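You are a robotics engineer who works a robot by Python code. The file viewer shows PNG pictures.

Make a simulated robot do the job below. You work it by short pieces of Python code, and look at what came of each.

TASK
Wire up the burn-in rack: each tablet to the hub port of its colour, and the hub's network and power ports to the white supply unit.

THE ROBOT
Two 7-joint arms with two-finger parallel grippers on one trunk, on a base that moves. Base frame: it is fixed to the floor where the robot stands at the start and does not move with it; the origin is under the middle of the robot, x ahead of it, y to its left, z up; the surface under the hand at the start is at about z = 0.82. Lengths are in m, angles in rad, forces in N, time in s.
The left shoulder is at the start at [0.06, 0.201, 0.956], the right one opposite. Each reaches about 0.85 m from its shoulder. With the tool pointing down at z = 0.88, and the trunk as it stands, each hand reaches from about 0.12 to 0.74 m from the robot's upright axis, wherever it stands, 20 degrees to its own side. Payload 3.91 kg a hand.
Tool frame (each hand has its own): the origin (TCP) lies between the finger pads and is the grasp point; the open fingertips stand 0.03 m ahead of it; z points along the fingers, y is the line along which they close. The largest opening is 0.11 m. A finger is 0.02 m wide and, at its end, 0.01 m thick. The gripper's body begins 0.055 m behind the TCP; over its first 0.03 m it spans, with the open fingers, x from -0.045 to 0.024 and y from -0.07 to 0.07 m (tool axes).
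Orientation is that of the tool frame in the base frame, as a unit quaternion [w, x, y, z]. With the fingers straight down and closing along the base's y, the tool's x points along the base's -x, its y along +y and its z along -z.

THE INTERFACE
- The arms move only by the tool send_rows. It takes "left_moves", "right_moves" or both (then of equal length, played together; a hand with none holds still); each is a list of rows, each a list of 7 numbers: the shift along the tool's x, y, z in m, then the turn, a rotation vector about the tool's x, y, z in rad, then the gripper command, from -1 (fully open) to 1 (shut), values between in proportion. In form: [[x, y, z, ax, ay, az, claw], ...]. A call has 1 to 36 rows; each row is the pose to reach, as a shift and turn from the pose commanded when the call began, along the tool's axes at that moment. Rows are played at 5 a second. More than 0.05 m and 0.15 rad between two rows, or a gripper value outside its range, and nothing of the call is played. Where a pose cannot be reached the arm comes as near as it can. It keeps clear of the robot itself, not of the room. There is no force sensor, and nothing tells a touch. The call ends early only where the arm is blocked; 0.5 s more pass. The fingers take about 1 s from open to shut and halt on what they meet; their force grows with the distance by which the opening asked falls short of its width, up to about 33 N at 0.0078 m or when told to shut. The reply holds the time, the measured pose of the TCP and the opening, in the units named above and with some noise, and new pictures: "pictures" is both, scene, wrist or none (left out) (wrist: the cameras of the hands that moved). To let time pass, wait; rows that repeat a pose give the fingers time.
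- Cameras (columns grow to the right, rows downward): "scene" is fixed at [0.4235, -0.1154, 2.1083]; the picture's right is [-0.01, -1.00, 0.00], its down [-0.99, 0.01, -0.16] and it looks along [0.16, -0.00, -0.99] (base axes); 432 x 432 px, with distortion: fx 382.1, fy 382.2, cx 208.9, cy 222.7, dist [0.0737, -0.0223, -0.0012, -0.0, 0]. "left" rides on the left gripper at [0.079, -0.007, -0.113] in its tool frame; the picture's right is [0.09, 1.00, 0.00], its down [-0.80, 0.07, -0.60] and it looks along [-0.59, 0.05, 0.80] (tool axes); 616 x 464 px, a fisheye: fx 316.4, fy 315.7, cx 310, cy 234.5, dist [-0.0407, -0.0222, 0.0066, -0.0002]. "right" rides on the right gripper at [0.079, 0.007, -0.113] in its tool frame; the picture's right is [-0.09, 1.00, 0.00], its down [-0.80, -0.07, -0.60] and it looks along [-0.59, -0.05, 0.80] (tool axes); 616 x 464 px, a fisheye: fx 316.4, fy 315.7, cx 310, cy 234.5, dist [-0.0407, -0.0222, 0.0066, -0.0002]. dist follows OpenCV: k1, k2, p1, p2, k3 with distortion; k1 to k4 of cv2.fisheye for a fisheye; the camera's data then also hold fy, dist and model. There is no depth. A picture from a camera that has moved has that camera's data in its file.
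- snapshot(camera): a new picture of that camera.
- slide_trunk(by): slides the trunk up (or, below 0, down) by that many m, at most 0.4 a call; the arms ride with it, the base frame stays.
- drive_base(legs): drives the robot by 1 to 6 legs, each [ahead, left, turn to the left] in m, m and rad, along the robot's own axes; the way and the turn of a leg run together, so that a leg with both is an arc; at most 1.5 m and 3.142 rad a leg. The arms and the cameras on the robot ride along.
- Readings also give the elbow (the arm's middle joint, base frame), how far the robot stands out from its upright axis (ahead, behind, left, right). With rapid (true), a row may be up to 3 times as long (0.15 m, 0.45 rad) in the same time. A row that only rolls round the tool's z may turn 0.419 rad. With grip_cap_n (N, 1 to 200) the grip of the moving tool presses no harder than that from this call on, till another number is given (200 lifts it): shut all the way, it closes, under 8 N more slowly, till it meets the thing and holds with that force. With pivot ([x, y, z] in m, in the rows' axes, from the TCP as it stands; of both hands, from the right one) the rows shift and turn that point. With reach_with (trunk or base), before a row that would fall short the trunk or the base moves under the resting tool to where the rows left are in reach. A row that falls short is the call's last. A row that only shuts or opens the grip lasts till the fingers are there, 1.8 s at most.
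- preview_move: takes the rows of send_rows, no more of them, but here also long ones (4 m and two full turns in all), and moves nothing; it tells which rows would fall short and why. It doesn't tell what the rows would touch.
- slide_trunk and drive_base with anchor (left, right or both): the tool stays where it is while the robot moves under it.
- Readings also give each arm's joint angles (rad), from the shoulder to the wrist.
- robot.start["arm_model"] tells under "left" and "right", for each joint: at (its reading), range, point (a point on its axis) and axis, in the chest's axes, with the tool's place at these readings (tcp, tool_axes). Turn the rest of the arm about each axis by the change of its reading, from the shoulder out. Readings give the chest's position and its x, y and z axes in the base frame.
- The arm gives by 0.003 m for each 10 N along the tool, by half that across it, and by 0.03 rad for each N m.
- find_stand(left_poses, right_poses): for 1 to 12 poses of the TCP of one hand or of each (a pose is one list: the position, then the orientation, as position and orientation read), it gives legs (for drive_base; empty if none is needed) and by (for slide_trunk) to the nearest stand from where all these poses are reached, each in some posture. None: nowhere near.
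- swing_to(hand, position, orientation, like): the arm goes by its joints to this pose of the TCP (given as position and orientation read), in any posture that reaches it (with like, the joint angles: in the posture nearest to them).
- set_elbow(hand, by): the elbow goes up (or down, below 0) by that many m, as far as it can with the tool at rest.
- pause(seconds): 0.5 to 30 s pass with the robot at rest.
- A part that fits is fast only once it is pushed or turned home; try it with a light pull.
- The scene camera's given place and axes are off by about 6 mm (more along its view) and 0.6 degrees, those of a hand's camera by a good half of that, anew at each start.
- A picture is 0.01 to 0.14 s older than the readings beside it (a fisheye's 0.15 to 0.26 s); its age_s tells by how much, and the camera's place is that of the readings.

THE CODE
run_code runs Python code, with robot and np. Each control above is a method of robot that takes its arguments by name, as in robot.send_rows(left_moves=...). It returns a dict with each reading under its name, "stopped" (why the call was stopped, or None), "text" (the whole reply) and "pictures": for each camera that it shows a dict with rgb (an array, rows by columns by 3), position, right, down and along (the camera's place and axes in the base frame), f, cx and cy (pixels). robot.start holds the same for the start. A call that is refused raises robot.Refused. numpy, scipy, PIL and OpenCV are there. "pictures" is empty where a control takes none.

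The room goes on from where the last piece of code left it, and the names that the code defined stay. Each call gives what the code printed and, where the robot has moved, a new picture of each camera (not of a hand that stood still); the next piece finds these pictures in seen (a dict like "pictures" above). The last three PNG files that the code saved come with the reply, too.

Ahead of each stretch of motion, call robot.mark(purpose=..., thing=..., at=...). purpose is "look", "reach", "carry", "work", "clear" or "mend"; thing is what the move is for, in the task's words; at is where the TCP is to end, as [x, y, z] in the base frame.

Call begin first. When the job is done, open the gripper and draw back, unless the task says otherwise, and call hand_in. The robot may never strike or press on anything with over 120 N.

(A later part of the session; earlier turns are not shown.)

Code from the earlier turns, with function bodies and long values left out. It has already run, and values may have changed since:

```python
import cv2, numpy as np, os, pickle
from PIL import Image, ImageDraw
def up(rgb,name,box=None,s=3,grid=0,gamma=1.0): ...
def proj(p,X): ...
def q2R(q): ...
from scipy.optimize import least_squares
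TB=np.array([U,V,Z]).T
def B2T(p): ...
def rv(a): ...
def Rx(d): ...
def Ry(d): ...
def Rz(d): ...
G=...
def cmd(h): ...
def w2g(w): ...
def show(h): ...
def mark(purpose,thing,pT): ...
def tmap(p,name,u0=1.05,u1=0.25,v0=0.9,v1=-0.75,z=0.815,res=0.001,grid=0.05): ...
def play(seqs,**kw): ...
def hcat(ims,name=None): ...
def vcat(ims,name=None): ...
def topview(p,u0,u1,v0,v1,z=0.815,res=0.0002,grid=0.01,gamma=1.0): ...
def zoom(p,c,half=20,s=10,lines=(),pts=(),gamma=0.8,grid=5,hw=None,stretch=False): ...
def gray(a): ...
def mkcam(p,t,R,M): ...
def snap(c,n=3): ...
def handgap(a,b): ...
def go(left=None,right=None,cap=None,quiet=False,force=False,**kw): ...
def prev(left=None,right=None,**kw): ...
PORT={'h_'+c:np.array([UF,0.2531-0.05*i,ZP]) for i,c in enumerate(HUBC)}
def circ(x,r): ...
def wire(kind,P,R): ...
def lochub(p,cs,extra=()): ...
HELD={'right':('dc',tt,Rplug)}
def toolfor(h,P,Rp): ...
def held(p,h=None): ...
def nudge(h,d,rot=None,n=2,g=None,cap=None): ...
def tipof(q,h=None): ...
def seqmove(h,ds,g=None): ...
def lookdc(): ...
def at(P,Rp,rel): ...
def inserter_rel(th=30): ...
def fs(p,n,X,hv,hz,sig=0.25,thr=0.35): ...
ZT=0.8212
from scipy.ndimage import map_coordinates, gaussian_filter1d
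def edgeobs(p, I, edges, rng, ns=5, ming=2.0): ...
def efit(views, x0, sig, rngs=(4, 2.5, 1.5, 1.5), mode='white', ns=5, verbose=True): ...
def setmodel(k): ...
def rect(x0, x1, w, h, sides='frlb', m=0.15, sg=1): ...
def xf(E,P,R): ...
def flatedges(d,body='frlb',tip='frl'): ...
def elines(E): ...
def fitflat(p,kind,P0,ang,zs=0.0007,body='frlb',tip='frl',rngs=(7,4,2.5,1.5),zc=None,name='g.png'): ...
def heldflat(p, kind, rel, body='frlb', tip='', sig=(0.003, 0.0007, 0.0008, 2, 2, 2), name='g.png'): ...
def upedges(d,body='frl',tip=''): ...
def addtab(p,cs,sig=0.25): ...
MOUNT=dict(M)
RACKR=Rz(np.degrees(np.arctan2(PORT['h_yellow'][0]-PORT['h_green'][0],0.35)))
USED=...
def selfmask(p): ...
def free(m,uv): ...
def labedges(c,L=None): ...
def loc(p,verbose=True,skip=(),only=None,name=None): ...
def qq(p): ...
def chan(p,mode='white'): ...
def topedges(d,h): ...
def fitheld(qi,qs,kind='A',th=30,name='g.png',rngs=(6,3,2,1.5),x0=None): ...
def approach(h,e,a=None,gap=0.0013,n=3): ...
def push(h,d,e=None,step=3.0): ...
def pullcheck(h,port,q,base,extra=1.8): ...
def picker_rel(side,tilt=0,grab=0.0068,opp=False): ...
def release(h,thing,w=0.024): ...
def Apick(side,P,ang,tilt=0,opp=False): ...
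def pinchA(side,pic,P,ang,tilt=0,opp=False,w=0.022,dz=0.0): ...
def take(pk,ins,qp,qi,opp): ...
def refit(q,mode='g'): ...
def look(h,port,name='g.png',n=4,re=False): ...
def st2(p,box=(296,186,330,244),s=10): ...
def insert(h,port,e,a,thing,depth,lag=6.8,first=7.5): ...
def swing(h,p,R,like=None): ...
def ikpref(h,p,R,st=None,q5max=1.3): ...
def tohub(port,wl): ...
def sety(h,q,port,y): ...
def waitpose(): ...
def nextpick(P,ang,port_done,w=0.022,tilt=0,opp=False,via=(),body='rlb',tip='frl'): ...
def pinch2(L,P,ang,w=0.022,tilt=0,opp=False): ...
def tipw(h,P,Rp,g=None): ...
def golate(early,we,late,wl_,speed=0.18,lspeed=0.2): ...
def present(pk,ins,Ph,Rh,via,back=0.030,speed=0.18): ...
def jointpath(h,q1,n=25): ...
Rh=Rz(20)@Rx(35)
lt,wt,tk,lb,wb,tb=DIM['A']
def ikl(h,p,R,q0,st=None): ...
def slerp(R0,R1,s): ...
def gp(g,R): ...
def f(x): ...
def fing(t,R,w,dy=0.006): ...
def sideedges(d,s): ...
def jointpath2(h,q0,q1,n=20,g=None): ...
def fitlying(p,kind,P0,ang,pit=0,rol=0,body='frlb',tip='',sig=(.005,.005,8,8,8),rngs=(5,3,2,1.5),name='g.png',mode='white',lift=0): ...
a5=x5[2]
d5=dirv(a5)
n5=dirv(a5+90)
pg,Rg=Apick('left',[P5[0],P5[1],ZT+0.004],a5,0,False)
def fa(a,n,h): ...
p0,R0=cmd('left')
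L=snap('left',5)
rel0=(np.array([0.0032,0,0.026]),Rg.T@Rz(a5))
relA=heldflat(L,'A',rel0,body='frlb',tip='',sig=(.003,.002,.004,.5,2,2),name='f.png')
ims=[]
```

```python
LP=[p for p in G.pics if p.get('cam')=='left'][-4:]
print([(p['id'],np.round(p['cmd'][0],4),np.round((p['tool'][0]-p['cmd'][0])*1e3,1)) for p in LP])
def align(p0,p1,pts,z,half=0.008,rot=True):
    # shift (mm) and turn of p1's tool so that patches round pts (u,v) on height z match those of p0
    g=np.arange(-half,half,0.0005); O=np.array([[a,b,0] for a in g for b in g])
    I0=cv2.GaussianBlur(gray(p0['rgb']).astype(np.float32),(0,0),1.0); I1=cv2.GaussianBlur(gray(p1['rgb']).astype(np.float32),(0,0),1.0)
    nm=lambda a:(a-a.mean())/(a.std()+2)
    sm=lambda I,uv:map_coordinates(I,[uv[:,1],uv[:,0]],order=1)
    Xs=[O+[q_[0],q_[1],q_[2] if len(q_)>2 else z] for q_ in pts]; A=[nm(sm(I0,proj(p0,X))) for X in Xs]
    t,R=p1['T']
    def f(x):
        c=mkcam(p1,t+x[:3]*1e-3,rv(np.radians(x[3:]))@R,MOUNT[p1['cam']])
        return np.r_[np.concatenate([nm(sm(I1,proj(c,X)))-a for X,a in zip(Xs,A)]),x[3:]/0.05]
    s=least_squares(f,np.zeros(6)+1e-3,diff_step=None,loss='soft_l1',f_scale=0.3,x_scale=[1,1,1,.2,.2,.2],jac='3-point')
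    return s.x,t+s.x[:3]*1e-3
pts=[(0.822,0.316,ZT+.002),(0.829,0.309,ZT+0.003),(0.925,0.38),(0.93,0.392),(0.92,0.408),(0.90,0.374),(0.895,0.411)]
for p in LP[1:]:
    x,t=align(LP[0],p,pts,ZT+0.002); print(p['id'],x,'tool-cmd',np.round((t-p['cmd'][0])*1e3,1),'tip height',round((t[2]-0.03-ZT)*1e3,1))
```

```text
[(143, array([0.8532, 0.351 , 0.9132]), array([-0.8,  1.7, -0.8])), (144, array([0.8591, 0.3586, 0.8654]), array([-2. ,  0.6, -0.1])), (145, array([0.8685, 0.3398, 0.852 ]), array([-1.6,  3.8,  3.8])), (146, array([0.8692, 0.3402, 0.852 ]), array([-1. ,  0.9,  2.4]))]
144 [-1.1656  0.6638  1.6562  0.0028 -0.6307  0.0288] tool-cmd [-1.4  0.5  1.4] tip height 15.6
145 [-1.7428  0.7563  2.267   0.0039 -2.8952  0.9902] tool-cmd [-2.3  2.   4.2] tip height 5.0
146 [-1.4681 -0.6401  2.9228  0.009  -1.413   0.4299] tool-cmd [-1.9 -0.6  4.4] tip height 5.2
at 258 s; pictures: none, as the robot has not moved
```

```python
ims=[]
for p in LP:
    ims.append(topview(p,0.945,0.80,0.425,0.285,z=ZT+0.002,res=0.0003))
vc=vcat if 'vcat' in globals() else None
o=Image.new('RGB',(2*ims[0].width,2*ims[0].height))
for i,im in enumerate(ims): o.paste(im,((i%2)*im.width,(i//2)*im.height))
o.save('a.png')
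```

```text
at 258 s; pictures: a.png
```

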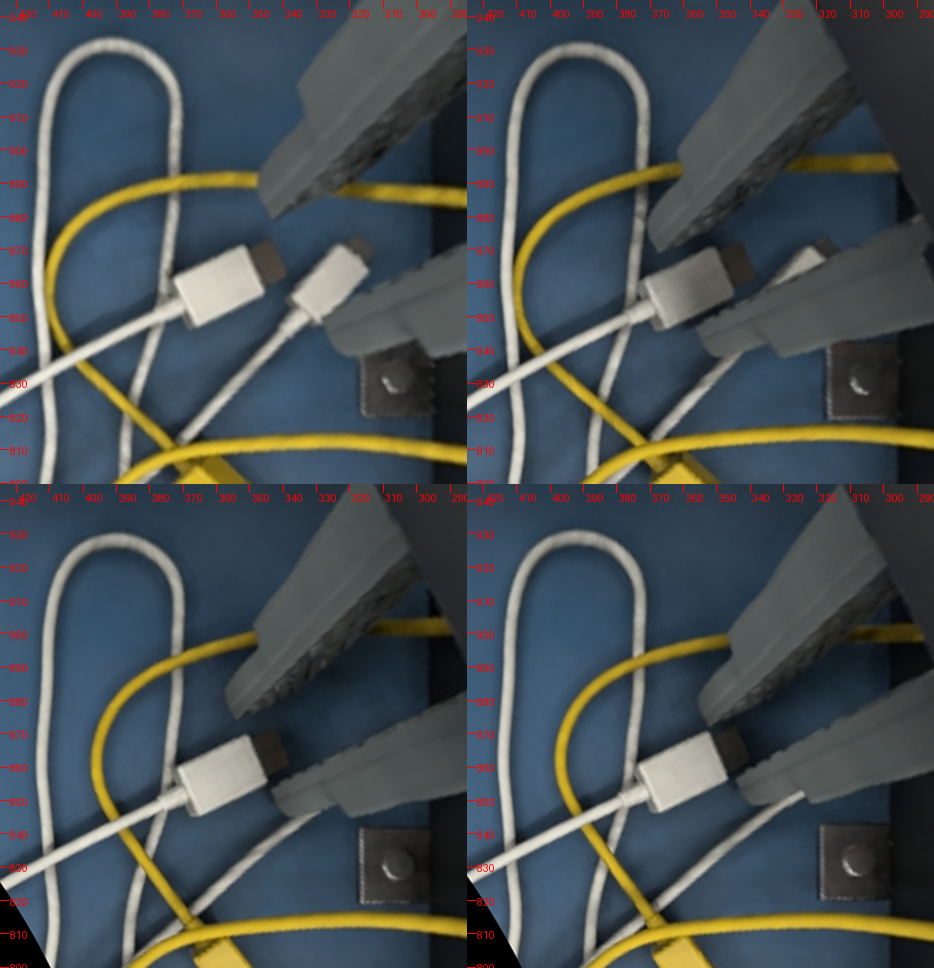

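```python
Lb=L
seqmove('left',[[0,0,-2.0]-0.3*n5]); show('left'); L=snap('left',5)
def align(p0,p1,pts,z,half=0.008,rs=0.002):
    g=np.arange(-half,half,0.0005); O=np.array([[a,b,0] for a in g for b in g])
    I0=cv2.GaussianBlur(gray(p0['rgb']).astype(np.float32),(0,0),1.0); I1=cv2.GaussianBlur(gray(p1['rgb']).astype(np.float32),(0,0),1.0)
    nm=lambda a:(a-a.mean())/(a.std()+2)
    sm=lambda I,uv:map_coordinates(I,[uv[:,1],uv[:,0]],order=1)
    Xs=[O+[q_[0],q_[1],q_[2] if len(q_)>2 else z] for q_ in pts]; A=[nm(sm(I0,proj(p0,X))) for X in Xs]
    t,R=p1['T']
    def f(x):
        c=mkcam(p1,t+x[:3]*1e-3,R,MOUNT[p1['cam']])
        return np.concatenate([nm(sm(I1,proj(c,X)))-a for X,a in zip(Xs,A)])
    s=least_squares(f,np.zeros(3)+1e-3,loss='soft_l1',f_scale=0.3,jac='3-point')
    return s.x,t+s.x[:3]*1e-3
x,t=align(Lb,L,pts,ZT+0.002); print('moved mm',(t-Lb['T'][0])*1e3)
relA=heldflat(L,'A',rel0,body='frlb',tip='',sig=(.003,.002,.004,.5,2,2),name='f.png'); print(relA[0])
```

```text
left t=258.0 p [0.8681 0.3411 0.8543] err mm [-0.8  1.1  4.3] deg [ 0.29  0.37 -0.04] w 0.0156 elb [0.61 0.51 1.12] q [ 0.53  1.37  0.92  0.62 -1.27  1.39 -0.51]
moved mm [ 0.0226  0.0228 -0.0227]
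fit [ 0.0012 -0.0005 -0.0062  0.2825  1.5559 -1.2458] sd [0.0003 0.0002 0.0005 0.554  0.9153 0.4557] n 20 edge res {'0.0': 0.0, '0.1': 0.02, '0.2': 0.02, '0.3': 0.01}
[ 0.002  -0.0005  0.0322]
at 258 s; pictures: scene, f.png
```

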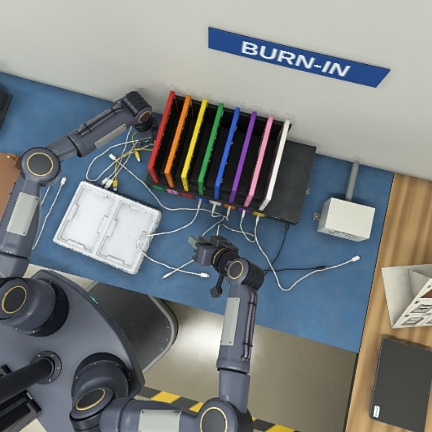

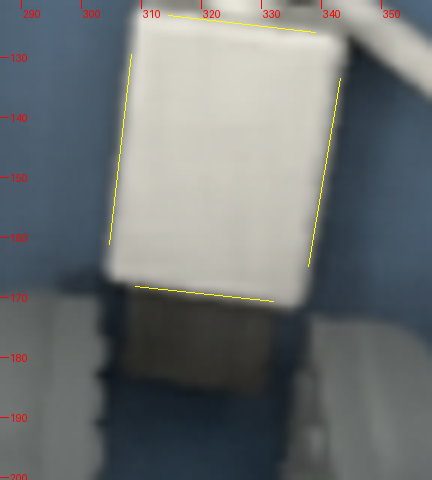

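```python
p0,R0=cmd('left'); p0=p0+[0,0,0.002]
play({'left':[(p0,R0,1.0)]}); show('left')
L=snap('left',5); relA=heldflat(L,'A',rel0,body='frlb',tip='',sig=(.003,.002,.004,.5,2,2),name='f.png'); print(relA[0])
up(L['rgb'],'b.png',box=(180,40,460,300),s=4,grid=20)
```

```text
left t=258.7 p [0.8688 0.3401 0.853 ] err mm [-0.2  0.   1. ] deg [-0.13  0.56 -0.13] w 0.0109 elb [0.61 0.51 1.12] q [ 0.53  1.37  0.92  0.62 -1.26  1.39 -0.52]
fit [ 0.0008 -0.0005 -0.0058  0.2923  1.2784 -2.1886] sd [0.0003 0.0002 0.0005 0.5577 0.9155 0.4674] n 20 edge res {'0.0': 0.01, '0.1': 0.01, '0.2': 0.02, '0.3': -0.06}
[ 0.0024 -0.0005  0.0318]
at 259 s; pictures: scene, left, f.png, b.png
```

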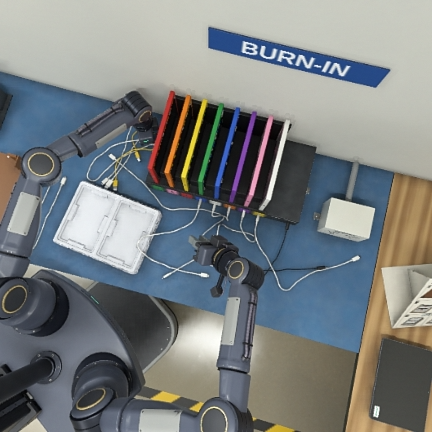

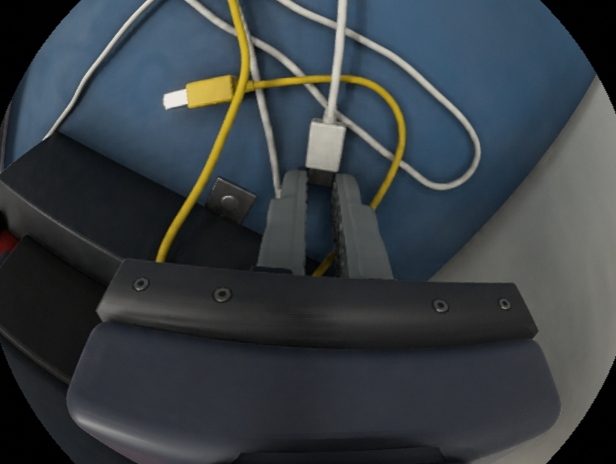

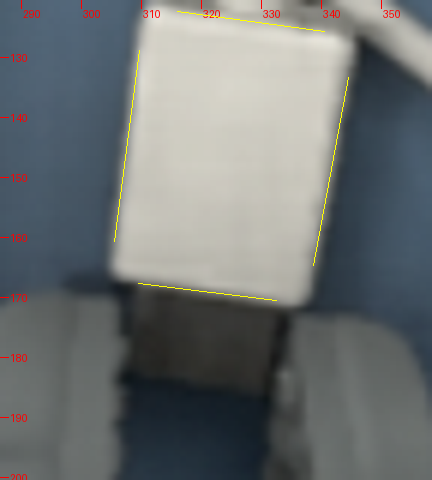

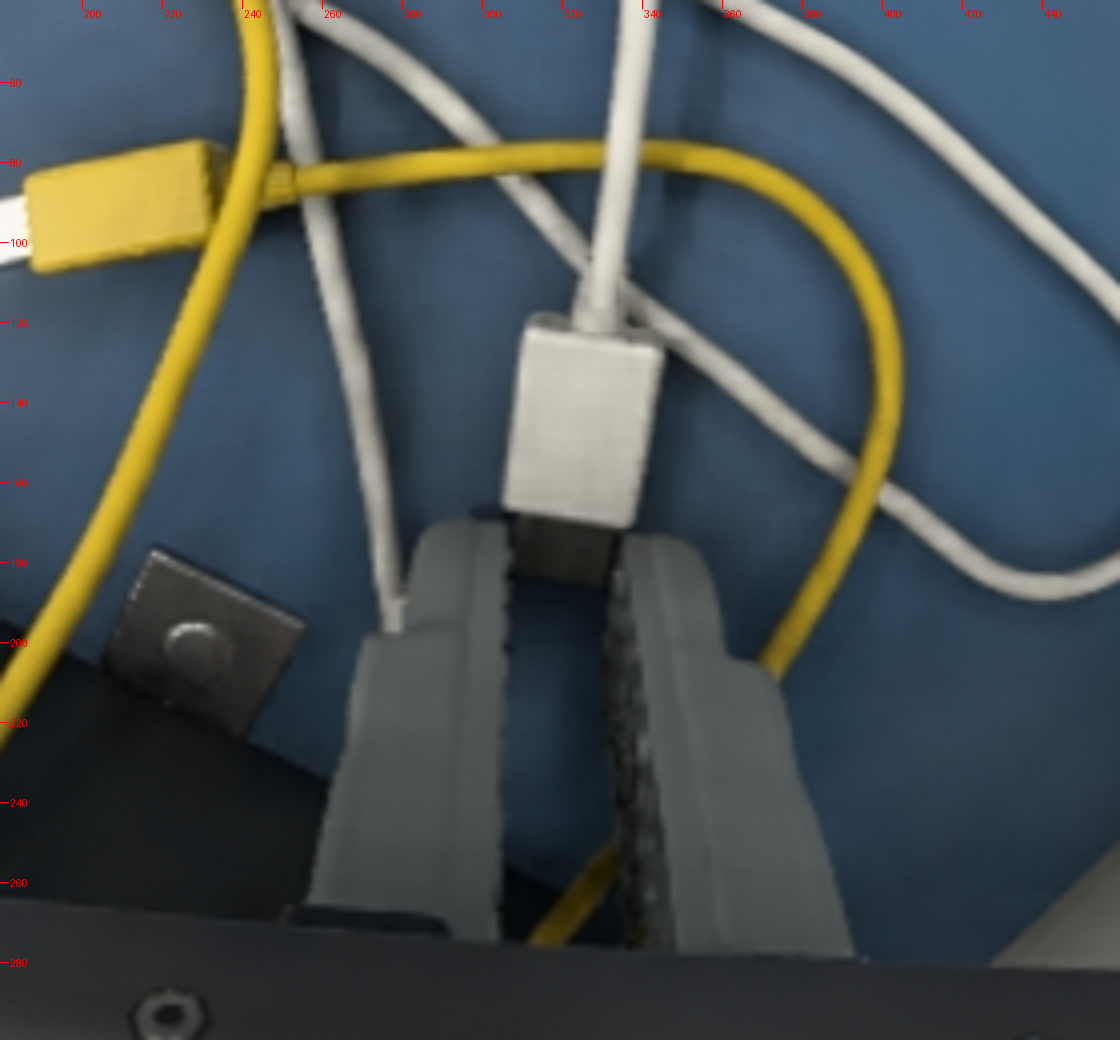

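```python
relA=heldflat(L,'A',rel0,body='frlb',tip='',sig=(.003,.002,.0003,.3,.3,2),name=None)
HELD['left']=('A',relA[0],relA[1]@Rx(90)); print(HELD['left'])
last=None
for r in G.log:
    if 'left_position' in r:
        p=B2T(r['left_position'])
        if p[2]>1.15 and (last is None or np.linalg.norm(p-last)>0.02):
            R=TB.T@q2R(r['left_orientation']); print(round(r['time_s']),np.round(p,2),'z',np.round(R[:,2],2),'x',np.round(R[:,0],2),np.round(r['left_joint angles'],2),r['left_grip_width'])
        last=p
```

```text
fit [ 0.0011 -0.0005 -0.0058  0.1131  0.1317 -2.28  ] sd [0.0002 0.0002 0.0005 0.3147 0.3087 0.4753] n 20 edge res {'0.0': -0.11, '0.1': 0.07, '0.2': 0.07, '0.3': -0.14}
('A', array([ 0.0021, -0.0005,  0.0318]), array([[-0.9992, -0.0023,  0.0398],
       [-0.0398, -0.002 , -0.9992],
       [ 0.0023, -1.    ,  0.0019]]))
2 [0.33 0.3  1.34] z [-0. -0. -1.] x [-0.96 -0.27  0.  ] [-0.36  0.18  0.06  1.16 -0.35  1.93  0.32] 0.1099
4 [0.42 0.2  1.34] z [-0. -0. -1.] x [-0.96 -0.27  0.  ] [-0.36  0.18  0.06  1.16 -0.35  1.93  0.32] 0.1099
156 [0.72 0.43 1.43] z [ 0.33 -0.91 -0.26] x [-0.94 -0.34  0.01] [1.82 0.22 1.64 1.21 0.56 1.13 0.44] 0.0106
157 [0.71 0.45 1.54] z [ 0.34 -0.94 -0.  ] x [-0.94 -0.34  0.02] [1.72 0.24 1.65 0.96 0.65 1.15 0.56] 0.0106
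164 [ 0.48 -0.07  1.42] z [ 0.24 -0.91 -0.34] x [-0.96 -0.26  0.01] [ 1.88 -0.75  2.19  1.01  0.74  0.63  1.09] 0.0106
214 [0.72 0.43 1.52] z [ 0.7  -0.69 -0.17] x [0.71 0.71 0.03] [-0.11 -0.13 -0.24  1.18  0.36  0.8  -2.3 ] 0.0022
220 [0.49 0.05 1.36] z [ 0.39 -0.82 -0.42] x [0.91 0.42 0.02] [-0.32  0.3   0.63  1.56 -1.04  0.64 -0.84] 0.0022
at 259 s; pictures: none, as the robot has not moved
```

```python
HELD['left'][1][:]=[0.0035,-0.0003,0.0275]
p0,R0=cmd('left')
top=tipw('left',(0.74,0.42,1.48),Rz(20)@Rx(15))
wl=[(p0-0.012*d5-0.004*n5+[0,0,0.06],R0),(np.array([0.83,0.40,1.08]),slerp(R0,top[1],0.12)),(np.array([0.78,0.44,1.3]),slerp(R0,top[1],0.6)),top]
mark('carry','USB-A plug, lifting its cable out of the tangle',top[0])
go(left=wl,speed=0.16)
S=snap('scene',3); L=snap('left',3); Rr=snap('right',3)
tmap(S,'a.png',u0=1.05,u1=0.3,v0=0.85,v1=-0.3,z=ZT,res=0.001); up(L['rgb'],'b.png',s=2,grid=50); up(Rr['rgb'],'c.png',s=2,grid=50)
```

```text
clear:  left {'finger-table': (np.float64(10.4), 0), 'body-tablets': (np.float64(14.7), 0)}
left t=263.8 p [0.734  0.4445 1.4875] err mm [-0.1 -1.8  0.9] deg [-0.08 -0.   -0.  ] w 0.0108 elb [0.43 0.7  1.35] q [ 1.42  0.44  1.78  0.89 -0.06  1.25  0.87]
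at 266 s; pictures: scene, left, a.png, b.png, c.png
```

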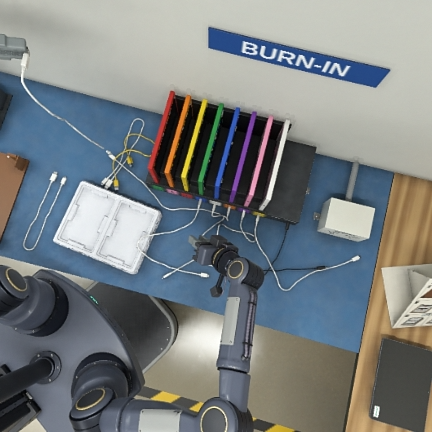

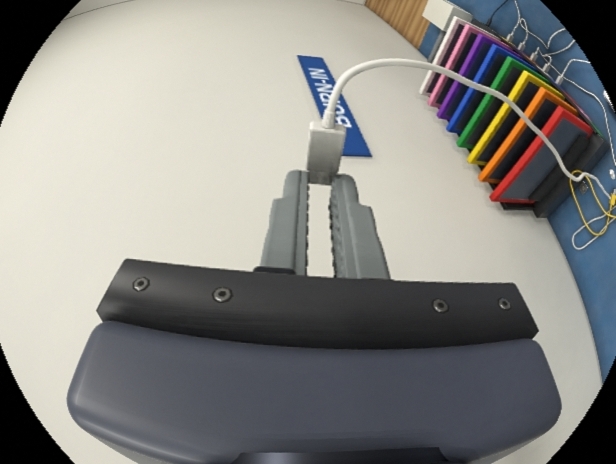

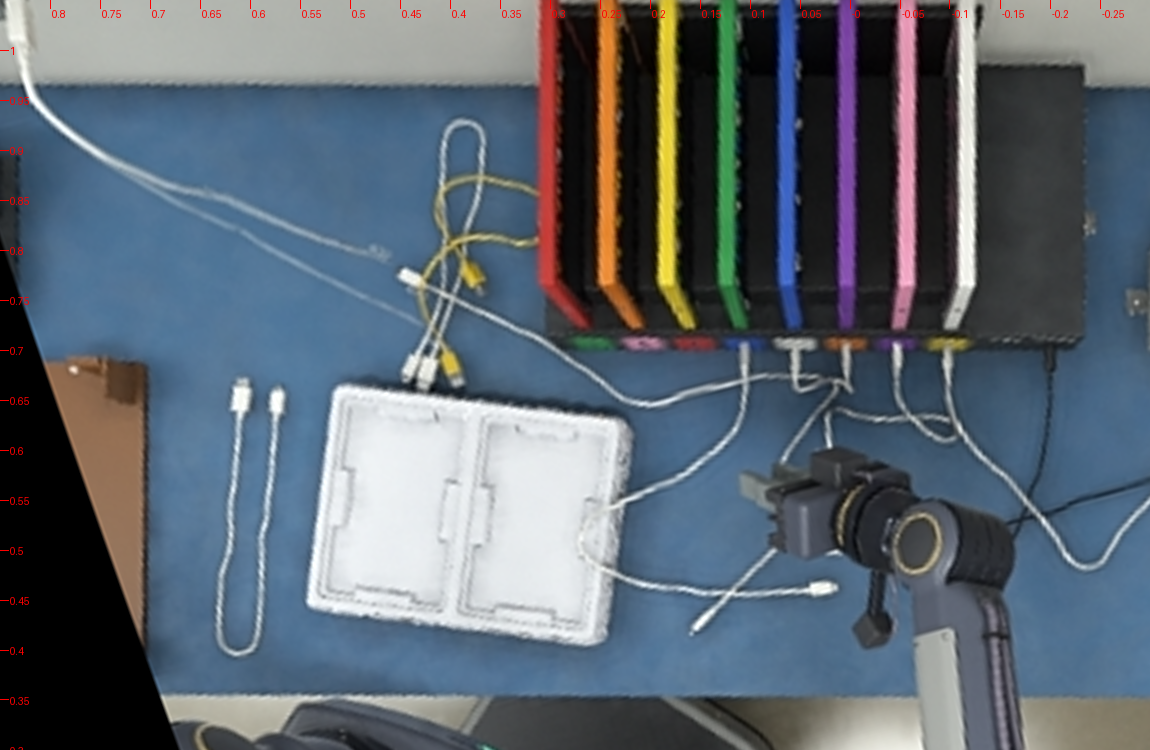

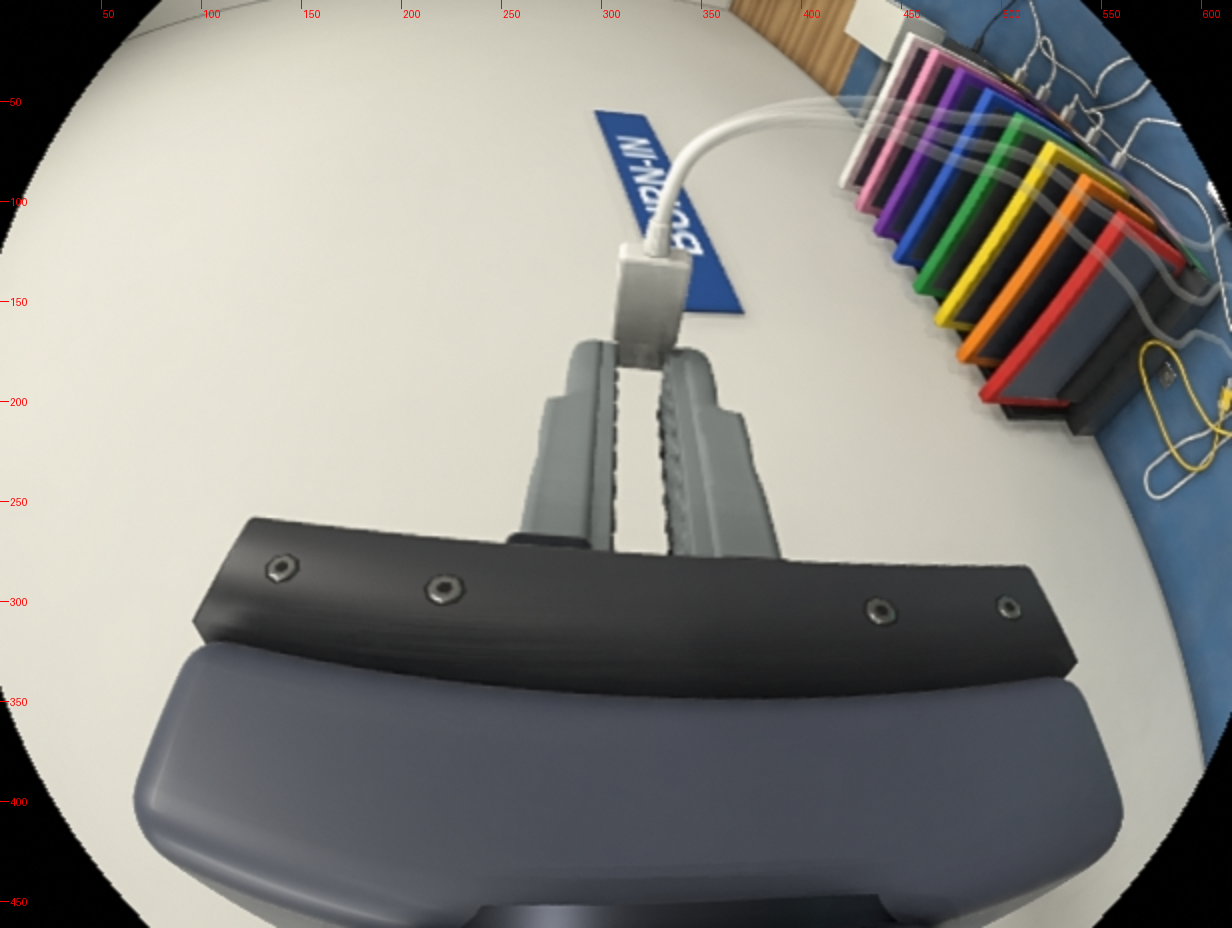

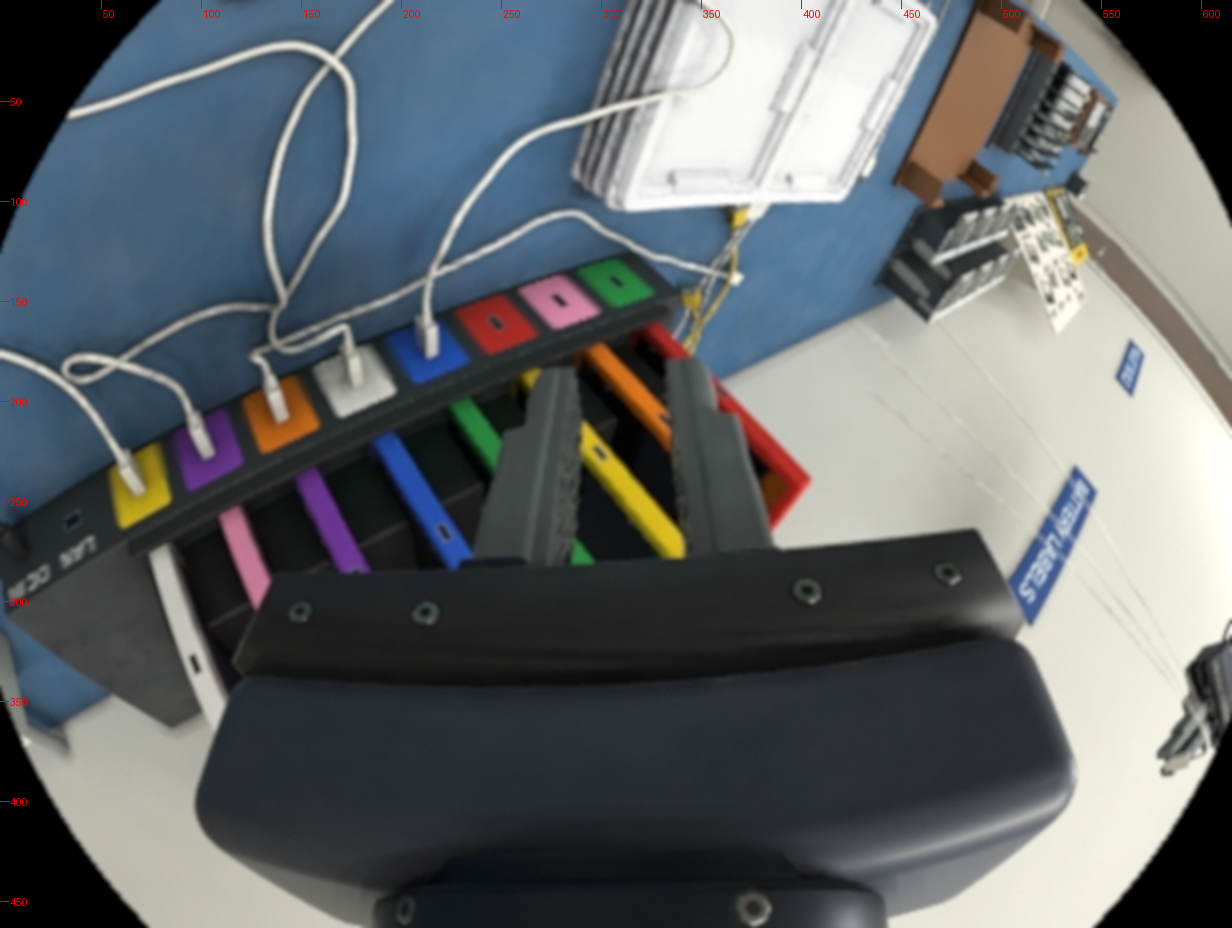

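```python
Ph=np.array([0.60,0.17,0.975])
via=[tipw('left',(0.81,0.56,1.375),Rz(15)@Rx(25)),tipw('left',(0.78,0.47,1.25),Rz(18)@Rx(30)),tipw('left',(0.64,0.29,1.07),Rz(20)@Rx(35))]
pa,Ra=toolfor('left',Ph,Rh); pb,Rb=at(Ph,Rh,inserter_rel())
if prev(left=via+[(pa,Ra)],speed=0.17):
    qp,qi=present('left','right',Ph,Rh,via,speed=0.17)
    tmap(snap('scene',3),'a.png',u0=1.0,u1=0.3,v0=0.85,v1=-0.3,z=ZT,res=0.001)
```

```text
25 rows: every row is in reach 
 hands 23.1 mm at 26
left t=274.7 p [0.5949 0.1913 0.9893] err mm [-0.5 -1.3 -1.1] deg [-0.19 -0.06  0.11] w 0.0108 elb [0.53 0.56 1.33] q [ 0.45  0.66  0.54  2.17 -0.14 -0.33  0.83]
right t=274.7 p [0.5618 0.1293 1.0142] err mm [1.3 1.1 2.4] deg [-0.26  0.07  0.16] w 0.0200 elb [ 0.21 -0.08  1.27] q [ 0.26  0.98  0.76  1.51 -0.24  0.82 -0.34]
loc 152 left tool-cmd [-1.01 -2.41 -0.85] [-0.09 -0.07  0.05] {'t_green': 0.1, 't_blue': 0.4, 't_purple': 0.1, 't_pink': 0.0} edges 26 med 0.09
loc 153 right tool-cmd [-0.79  1.25  0.9 ] [-0.37  0.03  0.08] {'h_green': 0.1, 'h_pink': 0.1, 'h_red': 0.1, 't_orange': 0.1, 't_pink': 0.1, 't_white': 0.1} edges 85 med 0.12
at 275 s; pictures: scene, right, left, g.png, a.png
```

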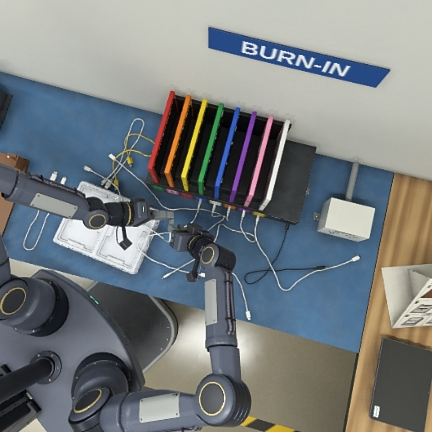

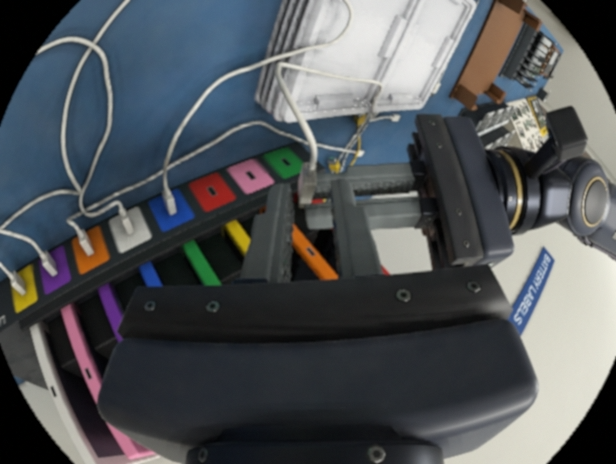

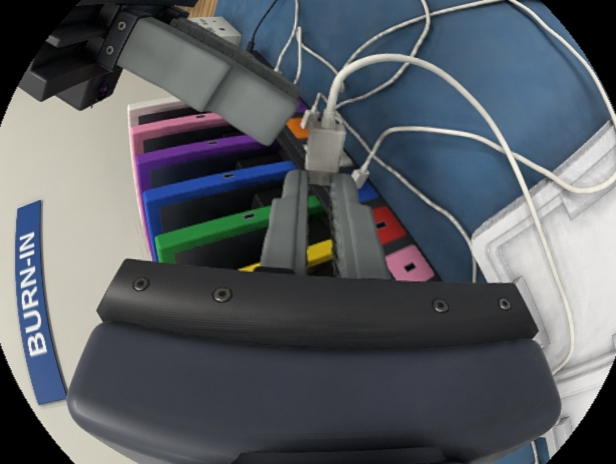

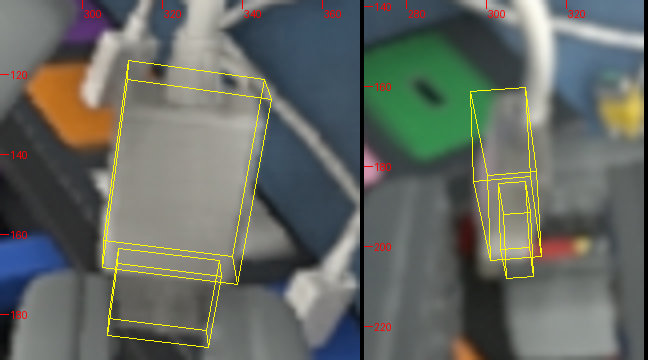

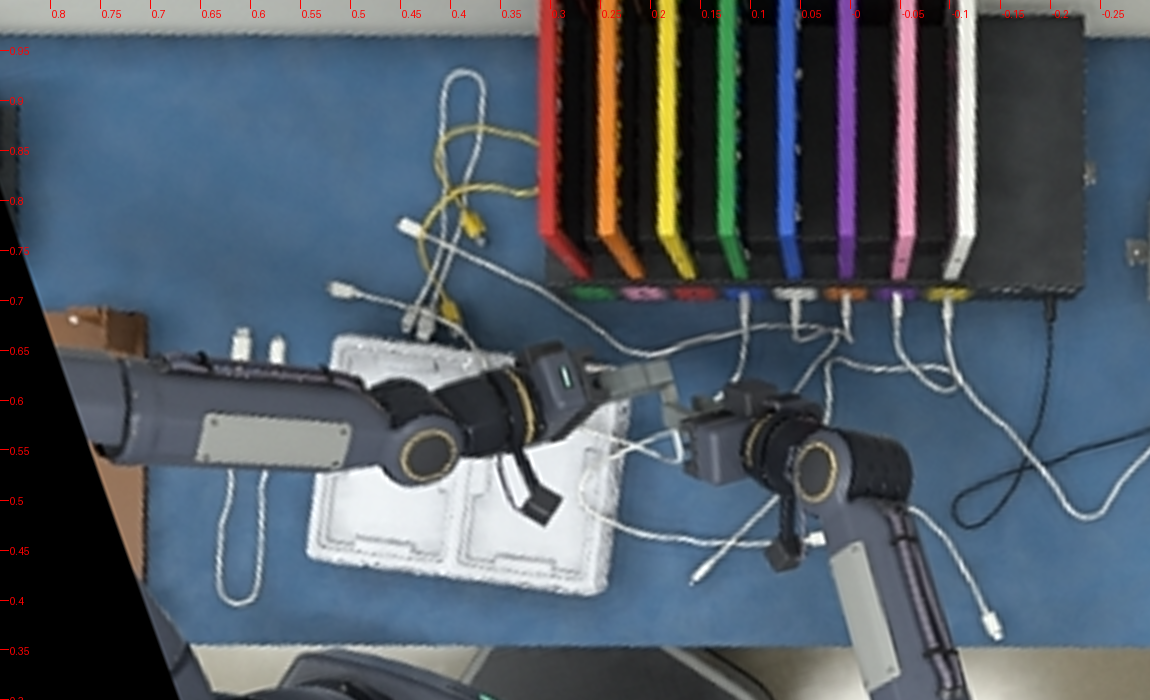

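```python
k,tt,Rt=HELD['left']; t,R=qp['T']
piv=np.array([-0.0035,0,0])
def relp(x):
    R_=Rt@Rz(x[3])@Ry(x[4]); return tt+Rt@(piv+x[:3])-R_@piv,R_
for a0 in (0,-12,-22):
    hc=[zoom(qp,(325,150),40,6,hw=30,lines=wire('A',t+R@relp([0,0,0,a0,0])[0],R@relp([0,0,0,a0,0])[1]),grid=10),zoom(qi,(308,185),30,8,hw=20,lines=wire('A',t+R@relp([0,0,0,a0,0])[0],R@relp([0,0,0,a0,0])[1]),grid=10)]
    hcat(hc,'t%d.png'%abs(a0))
hcat([zoom(qp,(325,150),40,9,hw=30,grid=10,stretch=True),zoom(qi,(308,185),30,12,hw=20,grid=5,stretch=True)],'a.png')
```

```text
at 275 s; pictures: t12.png, t22.png, a.png
```

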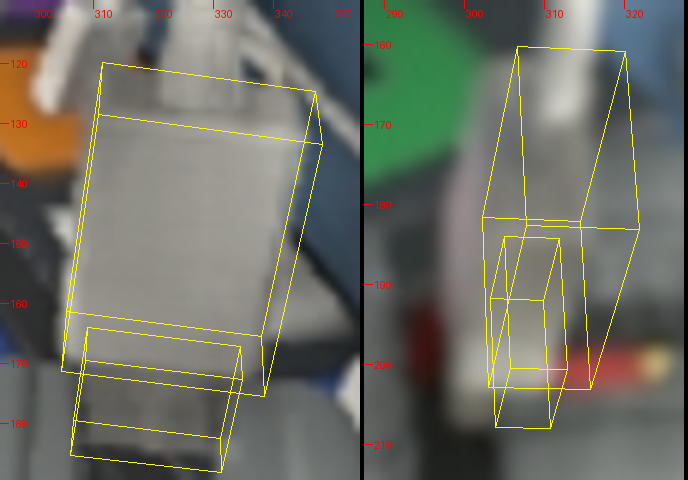

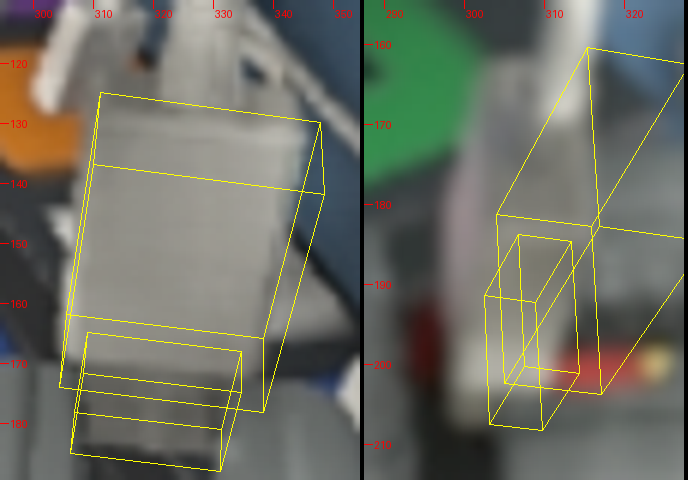

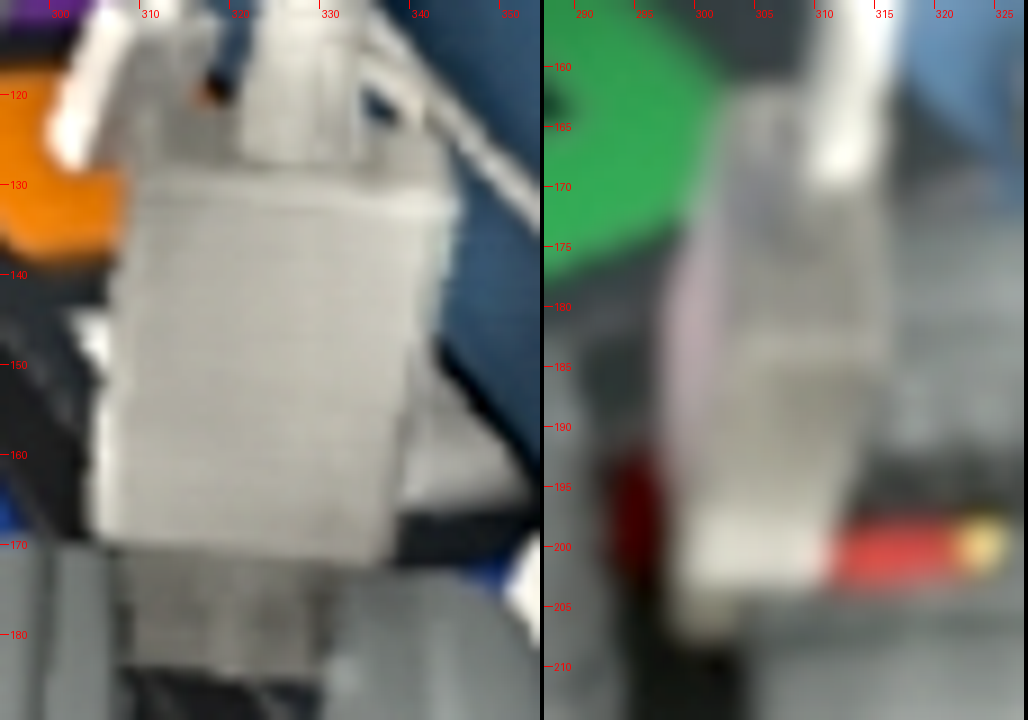

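```python
XL=np.array([[-lt-lb,tb/2,wb/2],[-lt-lb,tb/2,-wb/2],[-lt,tb/2,wb/2],[-lt,tb/2,-wb/2],[0,tk/2,wt/2],[0,tk/2,-wt/2]])
uvL=np.array([(308.5,129),(346,132),(304,170),(337.5,172),(307.5,184),(331,185.5)])
XR=np.array([[-lt-lb,-tb/2,wb/2],[-lt-lb,tb/2,wb/2],[-lt,-tb/2,wb/2],[-lt,tb/2,wb/2],[-lt-lb,-tb/2,-wb/2]])
uvR=np.array([(302,183),(316,184),(298.5,203),(311,203.5),(302,162)])
def f(x):
    P_,R_=relp(x); w_=lambda X:(X@R_.T+P_)@R.T+t
    return np.r_[(proj(qp,w_(XL))-uvL).ravel(),(proj(qi,w_(XR))-uvR).ravel()]
s=least_squares(f,[0,0,0,-10,0],x_scale=[.001,.001,.001,1,1]); print(s.x,np.round(s.fun,1))
HELD['left']=('A',*relp(s.x)); Pw,Rw=tipof(qp); pb,Rb=at(Pw,Rw,inserter_rel())
print(handgap((t,R,w2g(0.011)),(pb,Rb,w2g(0.018))))
```

```text
[  0.0004  -0.0032  -0.0002 -12.3928   1.3778] [ 1.  -1.3  0.2 -0.1  0.8 -0.3  0.6  1.1 -0.7 -0.7  0.5  0.3  0.6  1.5  0.7  1.  -0.4  0.7 -0.2  0.5 -0.2 -0.3]
0.0038737778836295134
at 275 s; pictures: none, as the robot has not moved
```

```python
qs,qi=take('left','right',qp,qi,False); print(HELD, G.r['right_grip_width'])
```

```text
right t=277.2 p [0.5686 0.1473 0.9921] err mm [-1.3  0.6  0.6] deg [-0.11 -0.03 -0.  ] w 0.0067 elb [ 0.24 -0.05  1.28] q [ 0.12  0.96  0.62  1.53 -0.25  0.73 -0.1 ]
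loc 155 left tool-cmd [-0.47 -2.14 -0.37] [-0.1   0.14 -0.01] {'t_blue': 0.1, 't_purple': 0.2, 't_pink': 0.2, 't_white': 0.0} edges 28 med 0.10
loc 156 right tool-cmd [-1.16  0.38  0.67] [-0.22 -0.08 -0.08] {'h_red': 0.1, 'lanh': 0.2, 't_red': 0.2, 't_white': 0.2} edges 55 med 0.09
fit [ 0.0008 -0.0004 -0.0005  0.0321  1.4241  0.0009] sd [0.0002 0.0002 0.0001 0.2006 0.3271 0.1993] n 20 edge res {'0.0': -0.12, '0.1': -0.07, '0.2': 0.19, '1.0': -0.12, '1.1': -0.15, '1.2': 0.09, '1.3': 0.37, '1.4': 0.44}
{'right': ('A', array([-0.0225, -0.0004,  0.0354]), array([[-0.8533, -0.0003, -0.5214],
       [ 0.    ,  1.    , -0.0006],
       [ 0.5214, -0.0005, -0.8533]]))} 0.0066
at 279 s; pictures: scene, right, left, g.png
```

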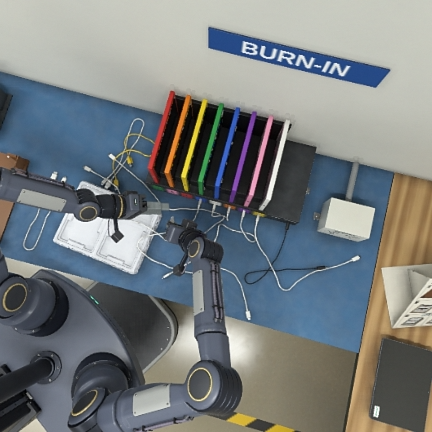

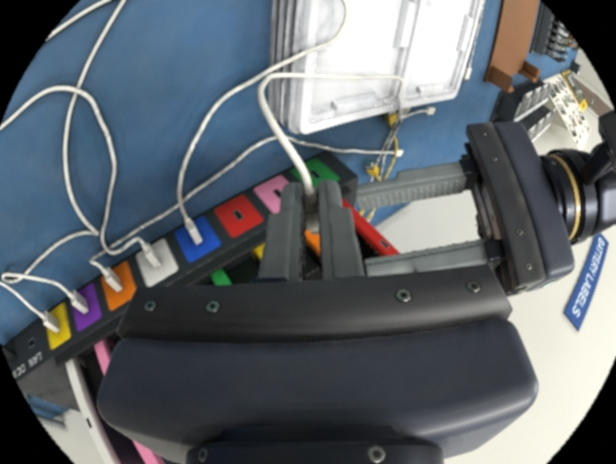

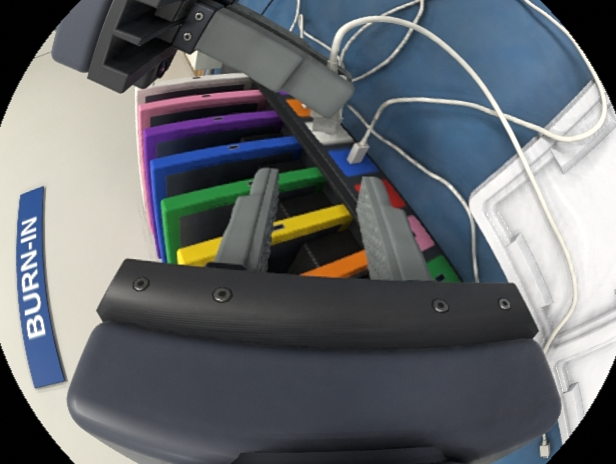

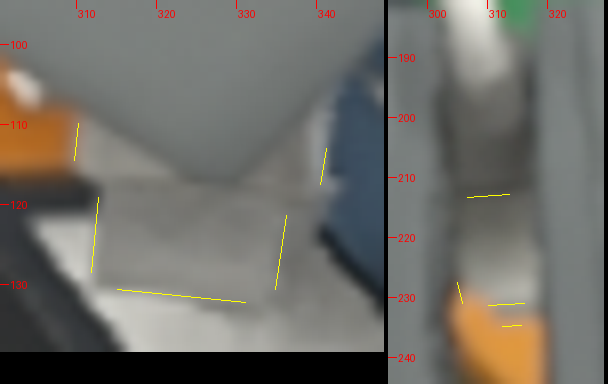

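```python
P6=np.array([0.670,0.610,ZT+0.004]); a6=-5
pg,Rg=Apick('left',P6,a6,0,False); p0,R0=cmd('left')
wl=[(p0-0.07*R0[:,2]+[-0.01,0,0.02],slerp(R0,Rg,0.25)),(np.array([0.64,0.46,1.04]),slerp(R0,Rg,0.75)),(pg+[0,-0.01,0.08],Rg,w2g(0.026))]
p1,R1_=toolfor('right',PORT['h_red']-[0.005,0,0],RACKR)
prev(left=wl,right=[(p1+[-0.045,0.0,0.045],Rz(4)@R1_),(p1,R1_)],speed=0.17)
```

```text
16 rows: every row is in reach  right {'finger-table': (np.float64(16.6), 15), 'finger-hub': (np.float64(18.8), 15)} hands 36.1 mm at 0
at 279 s; pictures: scene
```

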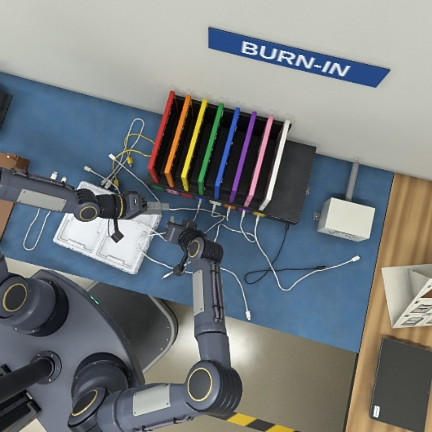

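```python
q,e,a=tohub('h_red',wl)
```

```text
clear:  right {'finger-table': (np.float64(16.6), 15), 'finger-hub': (np.float64(18.8), 15)} hands 36.1 mm at 0
left t=283.4 p [0.6711 0.6007 0.9306] err mm [-2.1  1.  -0.6] deg [-0.1  -0.12 -0.02] w 0.0256 elb [0.45 0.68 1.35] q [ 1.16  0.47  0.55  1.81 -0.72  0.82  0.27]
right t=283.4 p [0.6584 0.1551 0.8692] err mm [-0.1  0.1  0.6] deg [-0.04 -0.08  0.01] w 0.0066 elb [0.35 0.14 1.29] q [-0.57  1.22 -0.18  1.41 -0.55  0.16  0.42]
  refit mm [0.22 0.08] y now -0.15
  pic 157 tip-port mm [-5.54 -0.62 -0.17] deg [-0.21 -0.08 -0.04] tool-cmd [-0.5 -0.8 -0.1] slots 5 tilt [0.0024, -0.0004]
at 283 s; pictures: scene, right, left, g.png
```

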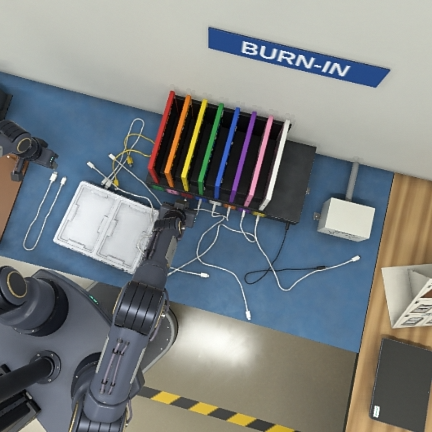

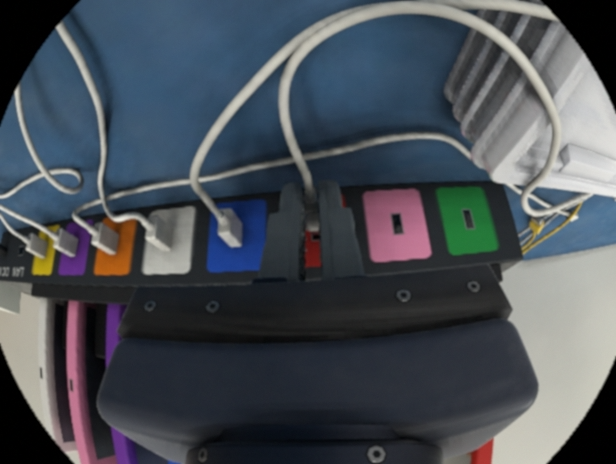

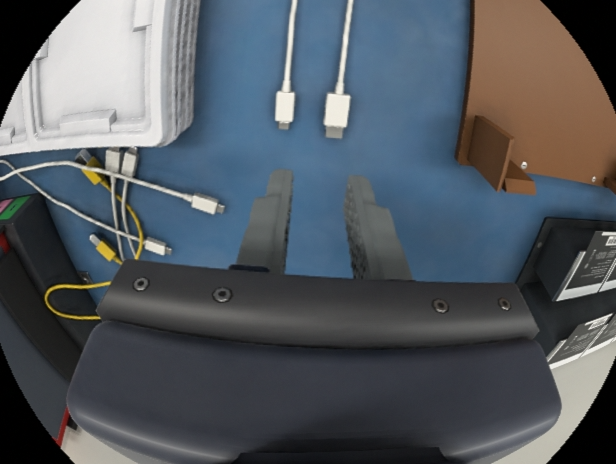

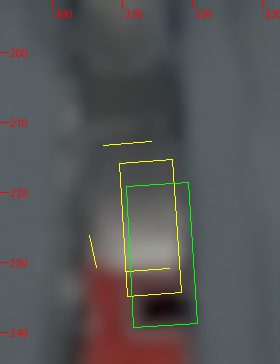

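```python
e,a=sety('right',q,'h_red',-0.0001)
q,e,base,ok=insert('right','h_red',e,a,'USB-A plug into the red hub port',9.5,lag=7.5,first=9)
if ok: q,e,a=pullcheck('right','h_red',q,base+0.4)
```

```text
pic 158 tip-port mm [-2.27 -0.08 -0.14] deg [-0.23 -0.01 -0.05] tool-cmd [-1.5 -0.8 -0.2] slots 5 tilt [0.0025, -0.0004]
  pic 159 tip-port mm [ 3.51  0.09 -0.1 ] deg [-0.33  0.34 -0.21] tool-cmd [-6.9 -0.6 -0.1] slots 4 tilt [0.0013, -0.0001]
  pic 160 tip-port mm [ 9.6   0.07 -0.15] deg [-0.32  0.67 -0.11] tool-cmd [-8.8 -0.7  0.1] slots 4 tilt [0.0005, 0.0002]
  pic 161 tip-port mm [ 9.64  0.05 -0.15] deg [-0.26  0.37 -0.06] tool-cmd [ 0.7 -0.8 -0.1] slots 3 tilt [0.0023, -0.0005]
at 287 s; pictures: scene, right, g.png
```

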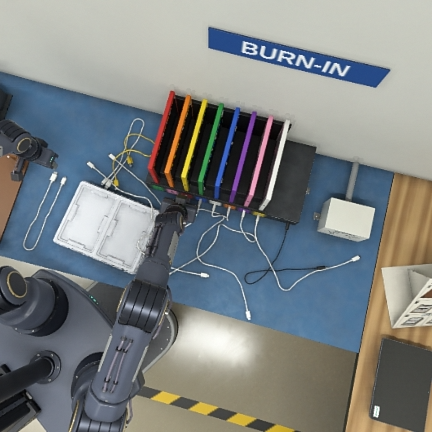

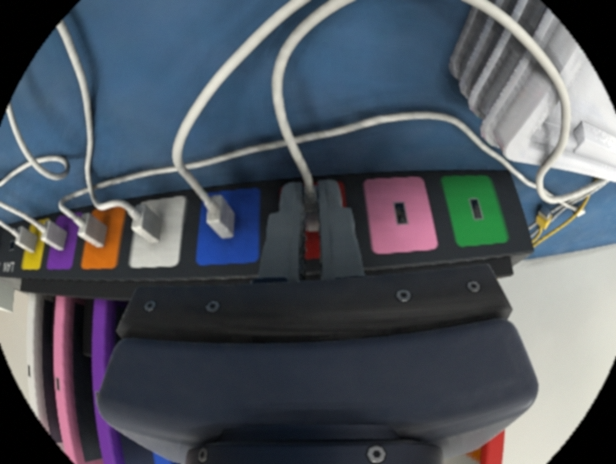

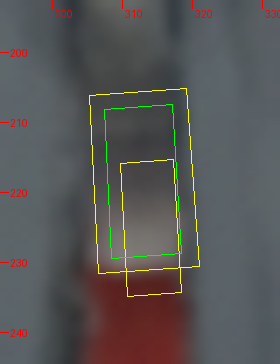

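```python
USED.add('h_red')
L=snap('left',4); P6,a6=fitflat(L,'A',P6,a6,zs=0.00003,body='frlb',tip='',rngs=(8,4,2.5,1.5),name=None)
L,P6,a6=nextpick(P6,a6,'h_red',tip='')
```

```text
fit [ 0.6702  0.6108  0.8252 -4.1961] sd [0.0001 0.0003 0.     0.6714] n 20 edge res {'0.0': 0.3, '0.1': -0.15, '0.2': -0.09, '0.3': 0.2}
clear:  right {'finger-hub': (np.float64(10.6), 0), 'finger-tablets': (np.float64(18.2), 0)}
left t=290.3 p [0.6736 0.61   0.8777] err mm [ 0.2 -0.6  1.5] deg [-0.25  0.21 -0.35] w 0.0256 elb [0.48 0.69 1.32] q [ 1.14  0.6   0.46  1.79 -0.81  0.71  0.31]
right t=290.3 p [0.5415 0.0923 1.0542] err mm [-1.   2.4 -0.2] deg [-0.02 -0.2  -0.03] w 0.0218 elb [ 0.18 -0.08  1.29] q [ 0.34  0.88  0.81  1.5  -0.19  0.94 -0.38]
fit [ 0.6695  0.6116  0.8252 -4.8753] sd [0.0001 0.0002 0.     0.5446] n 15 edge res {'0.0': -0.14, '0.1': -0.13, '0.2': 0.02}
at 290 s; pictures: scene, right, left, g.png
```

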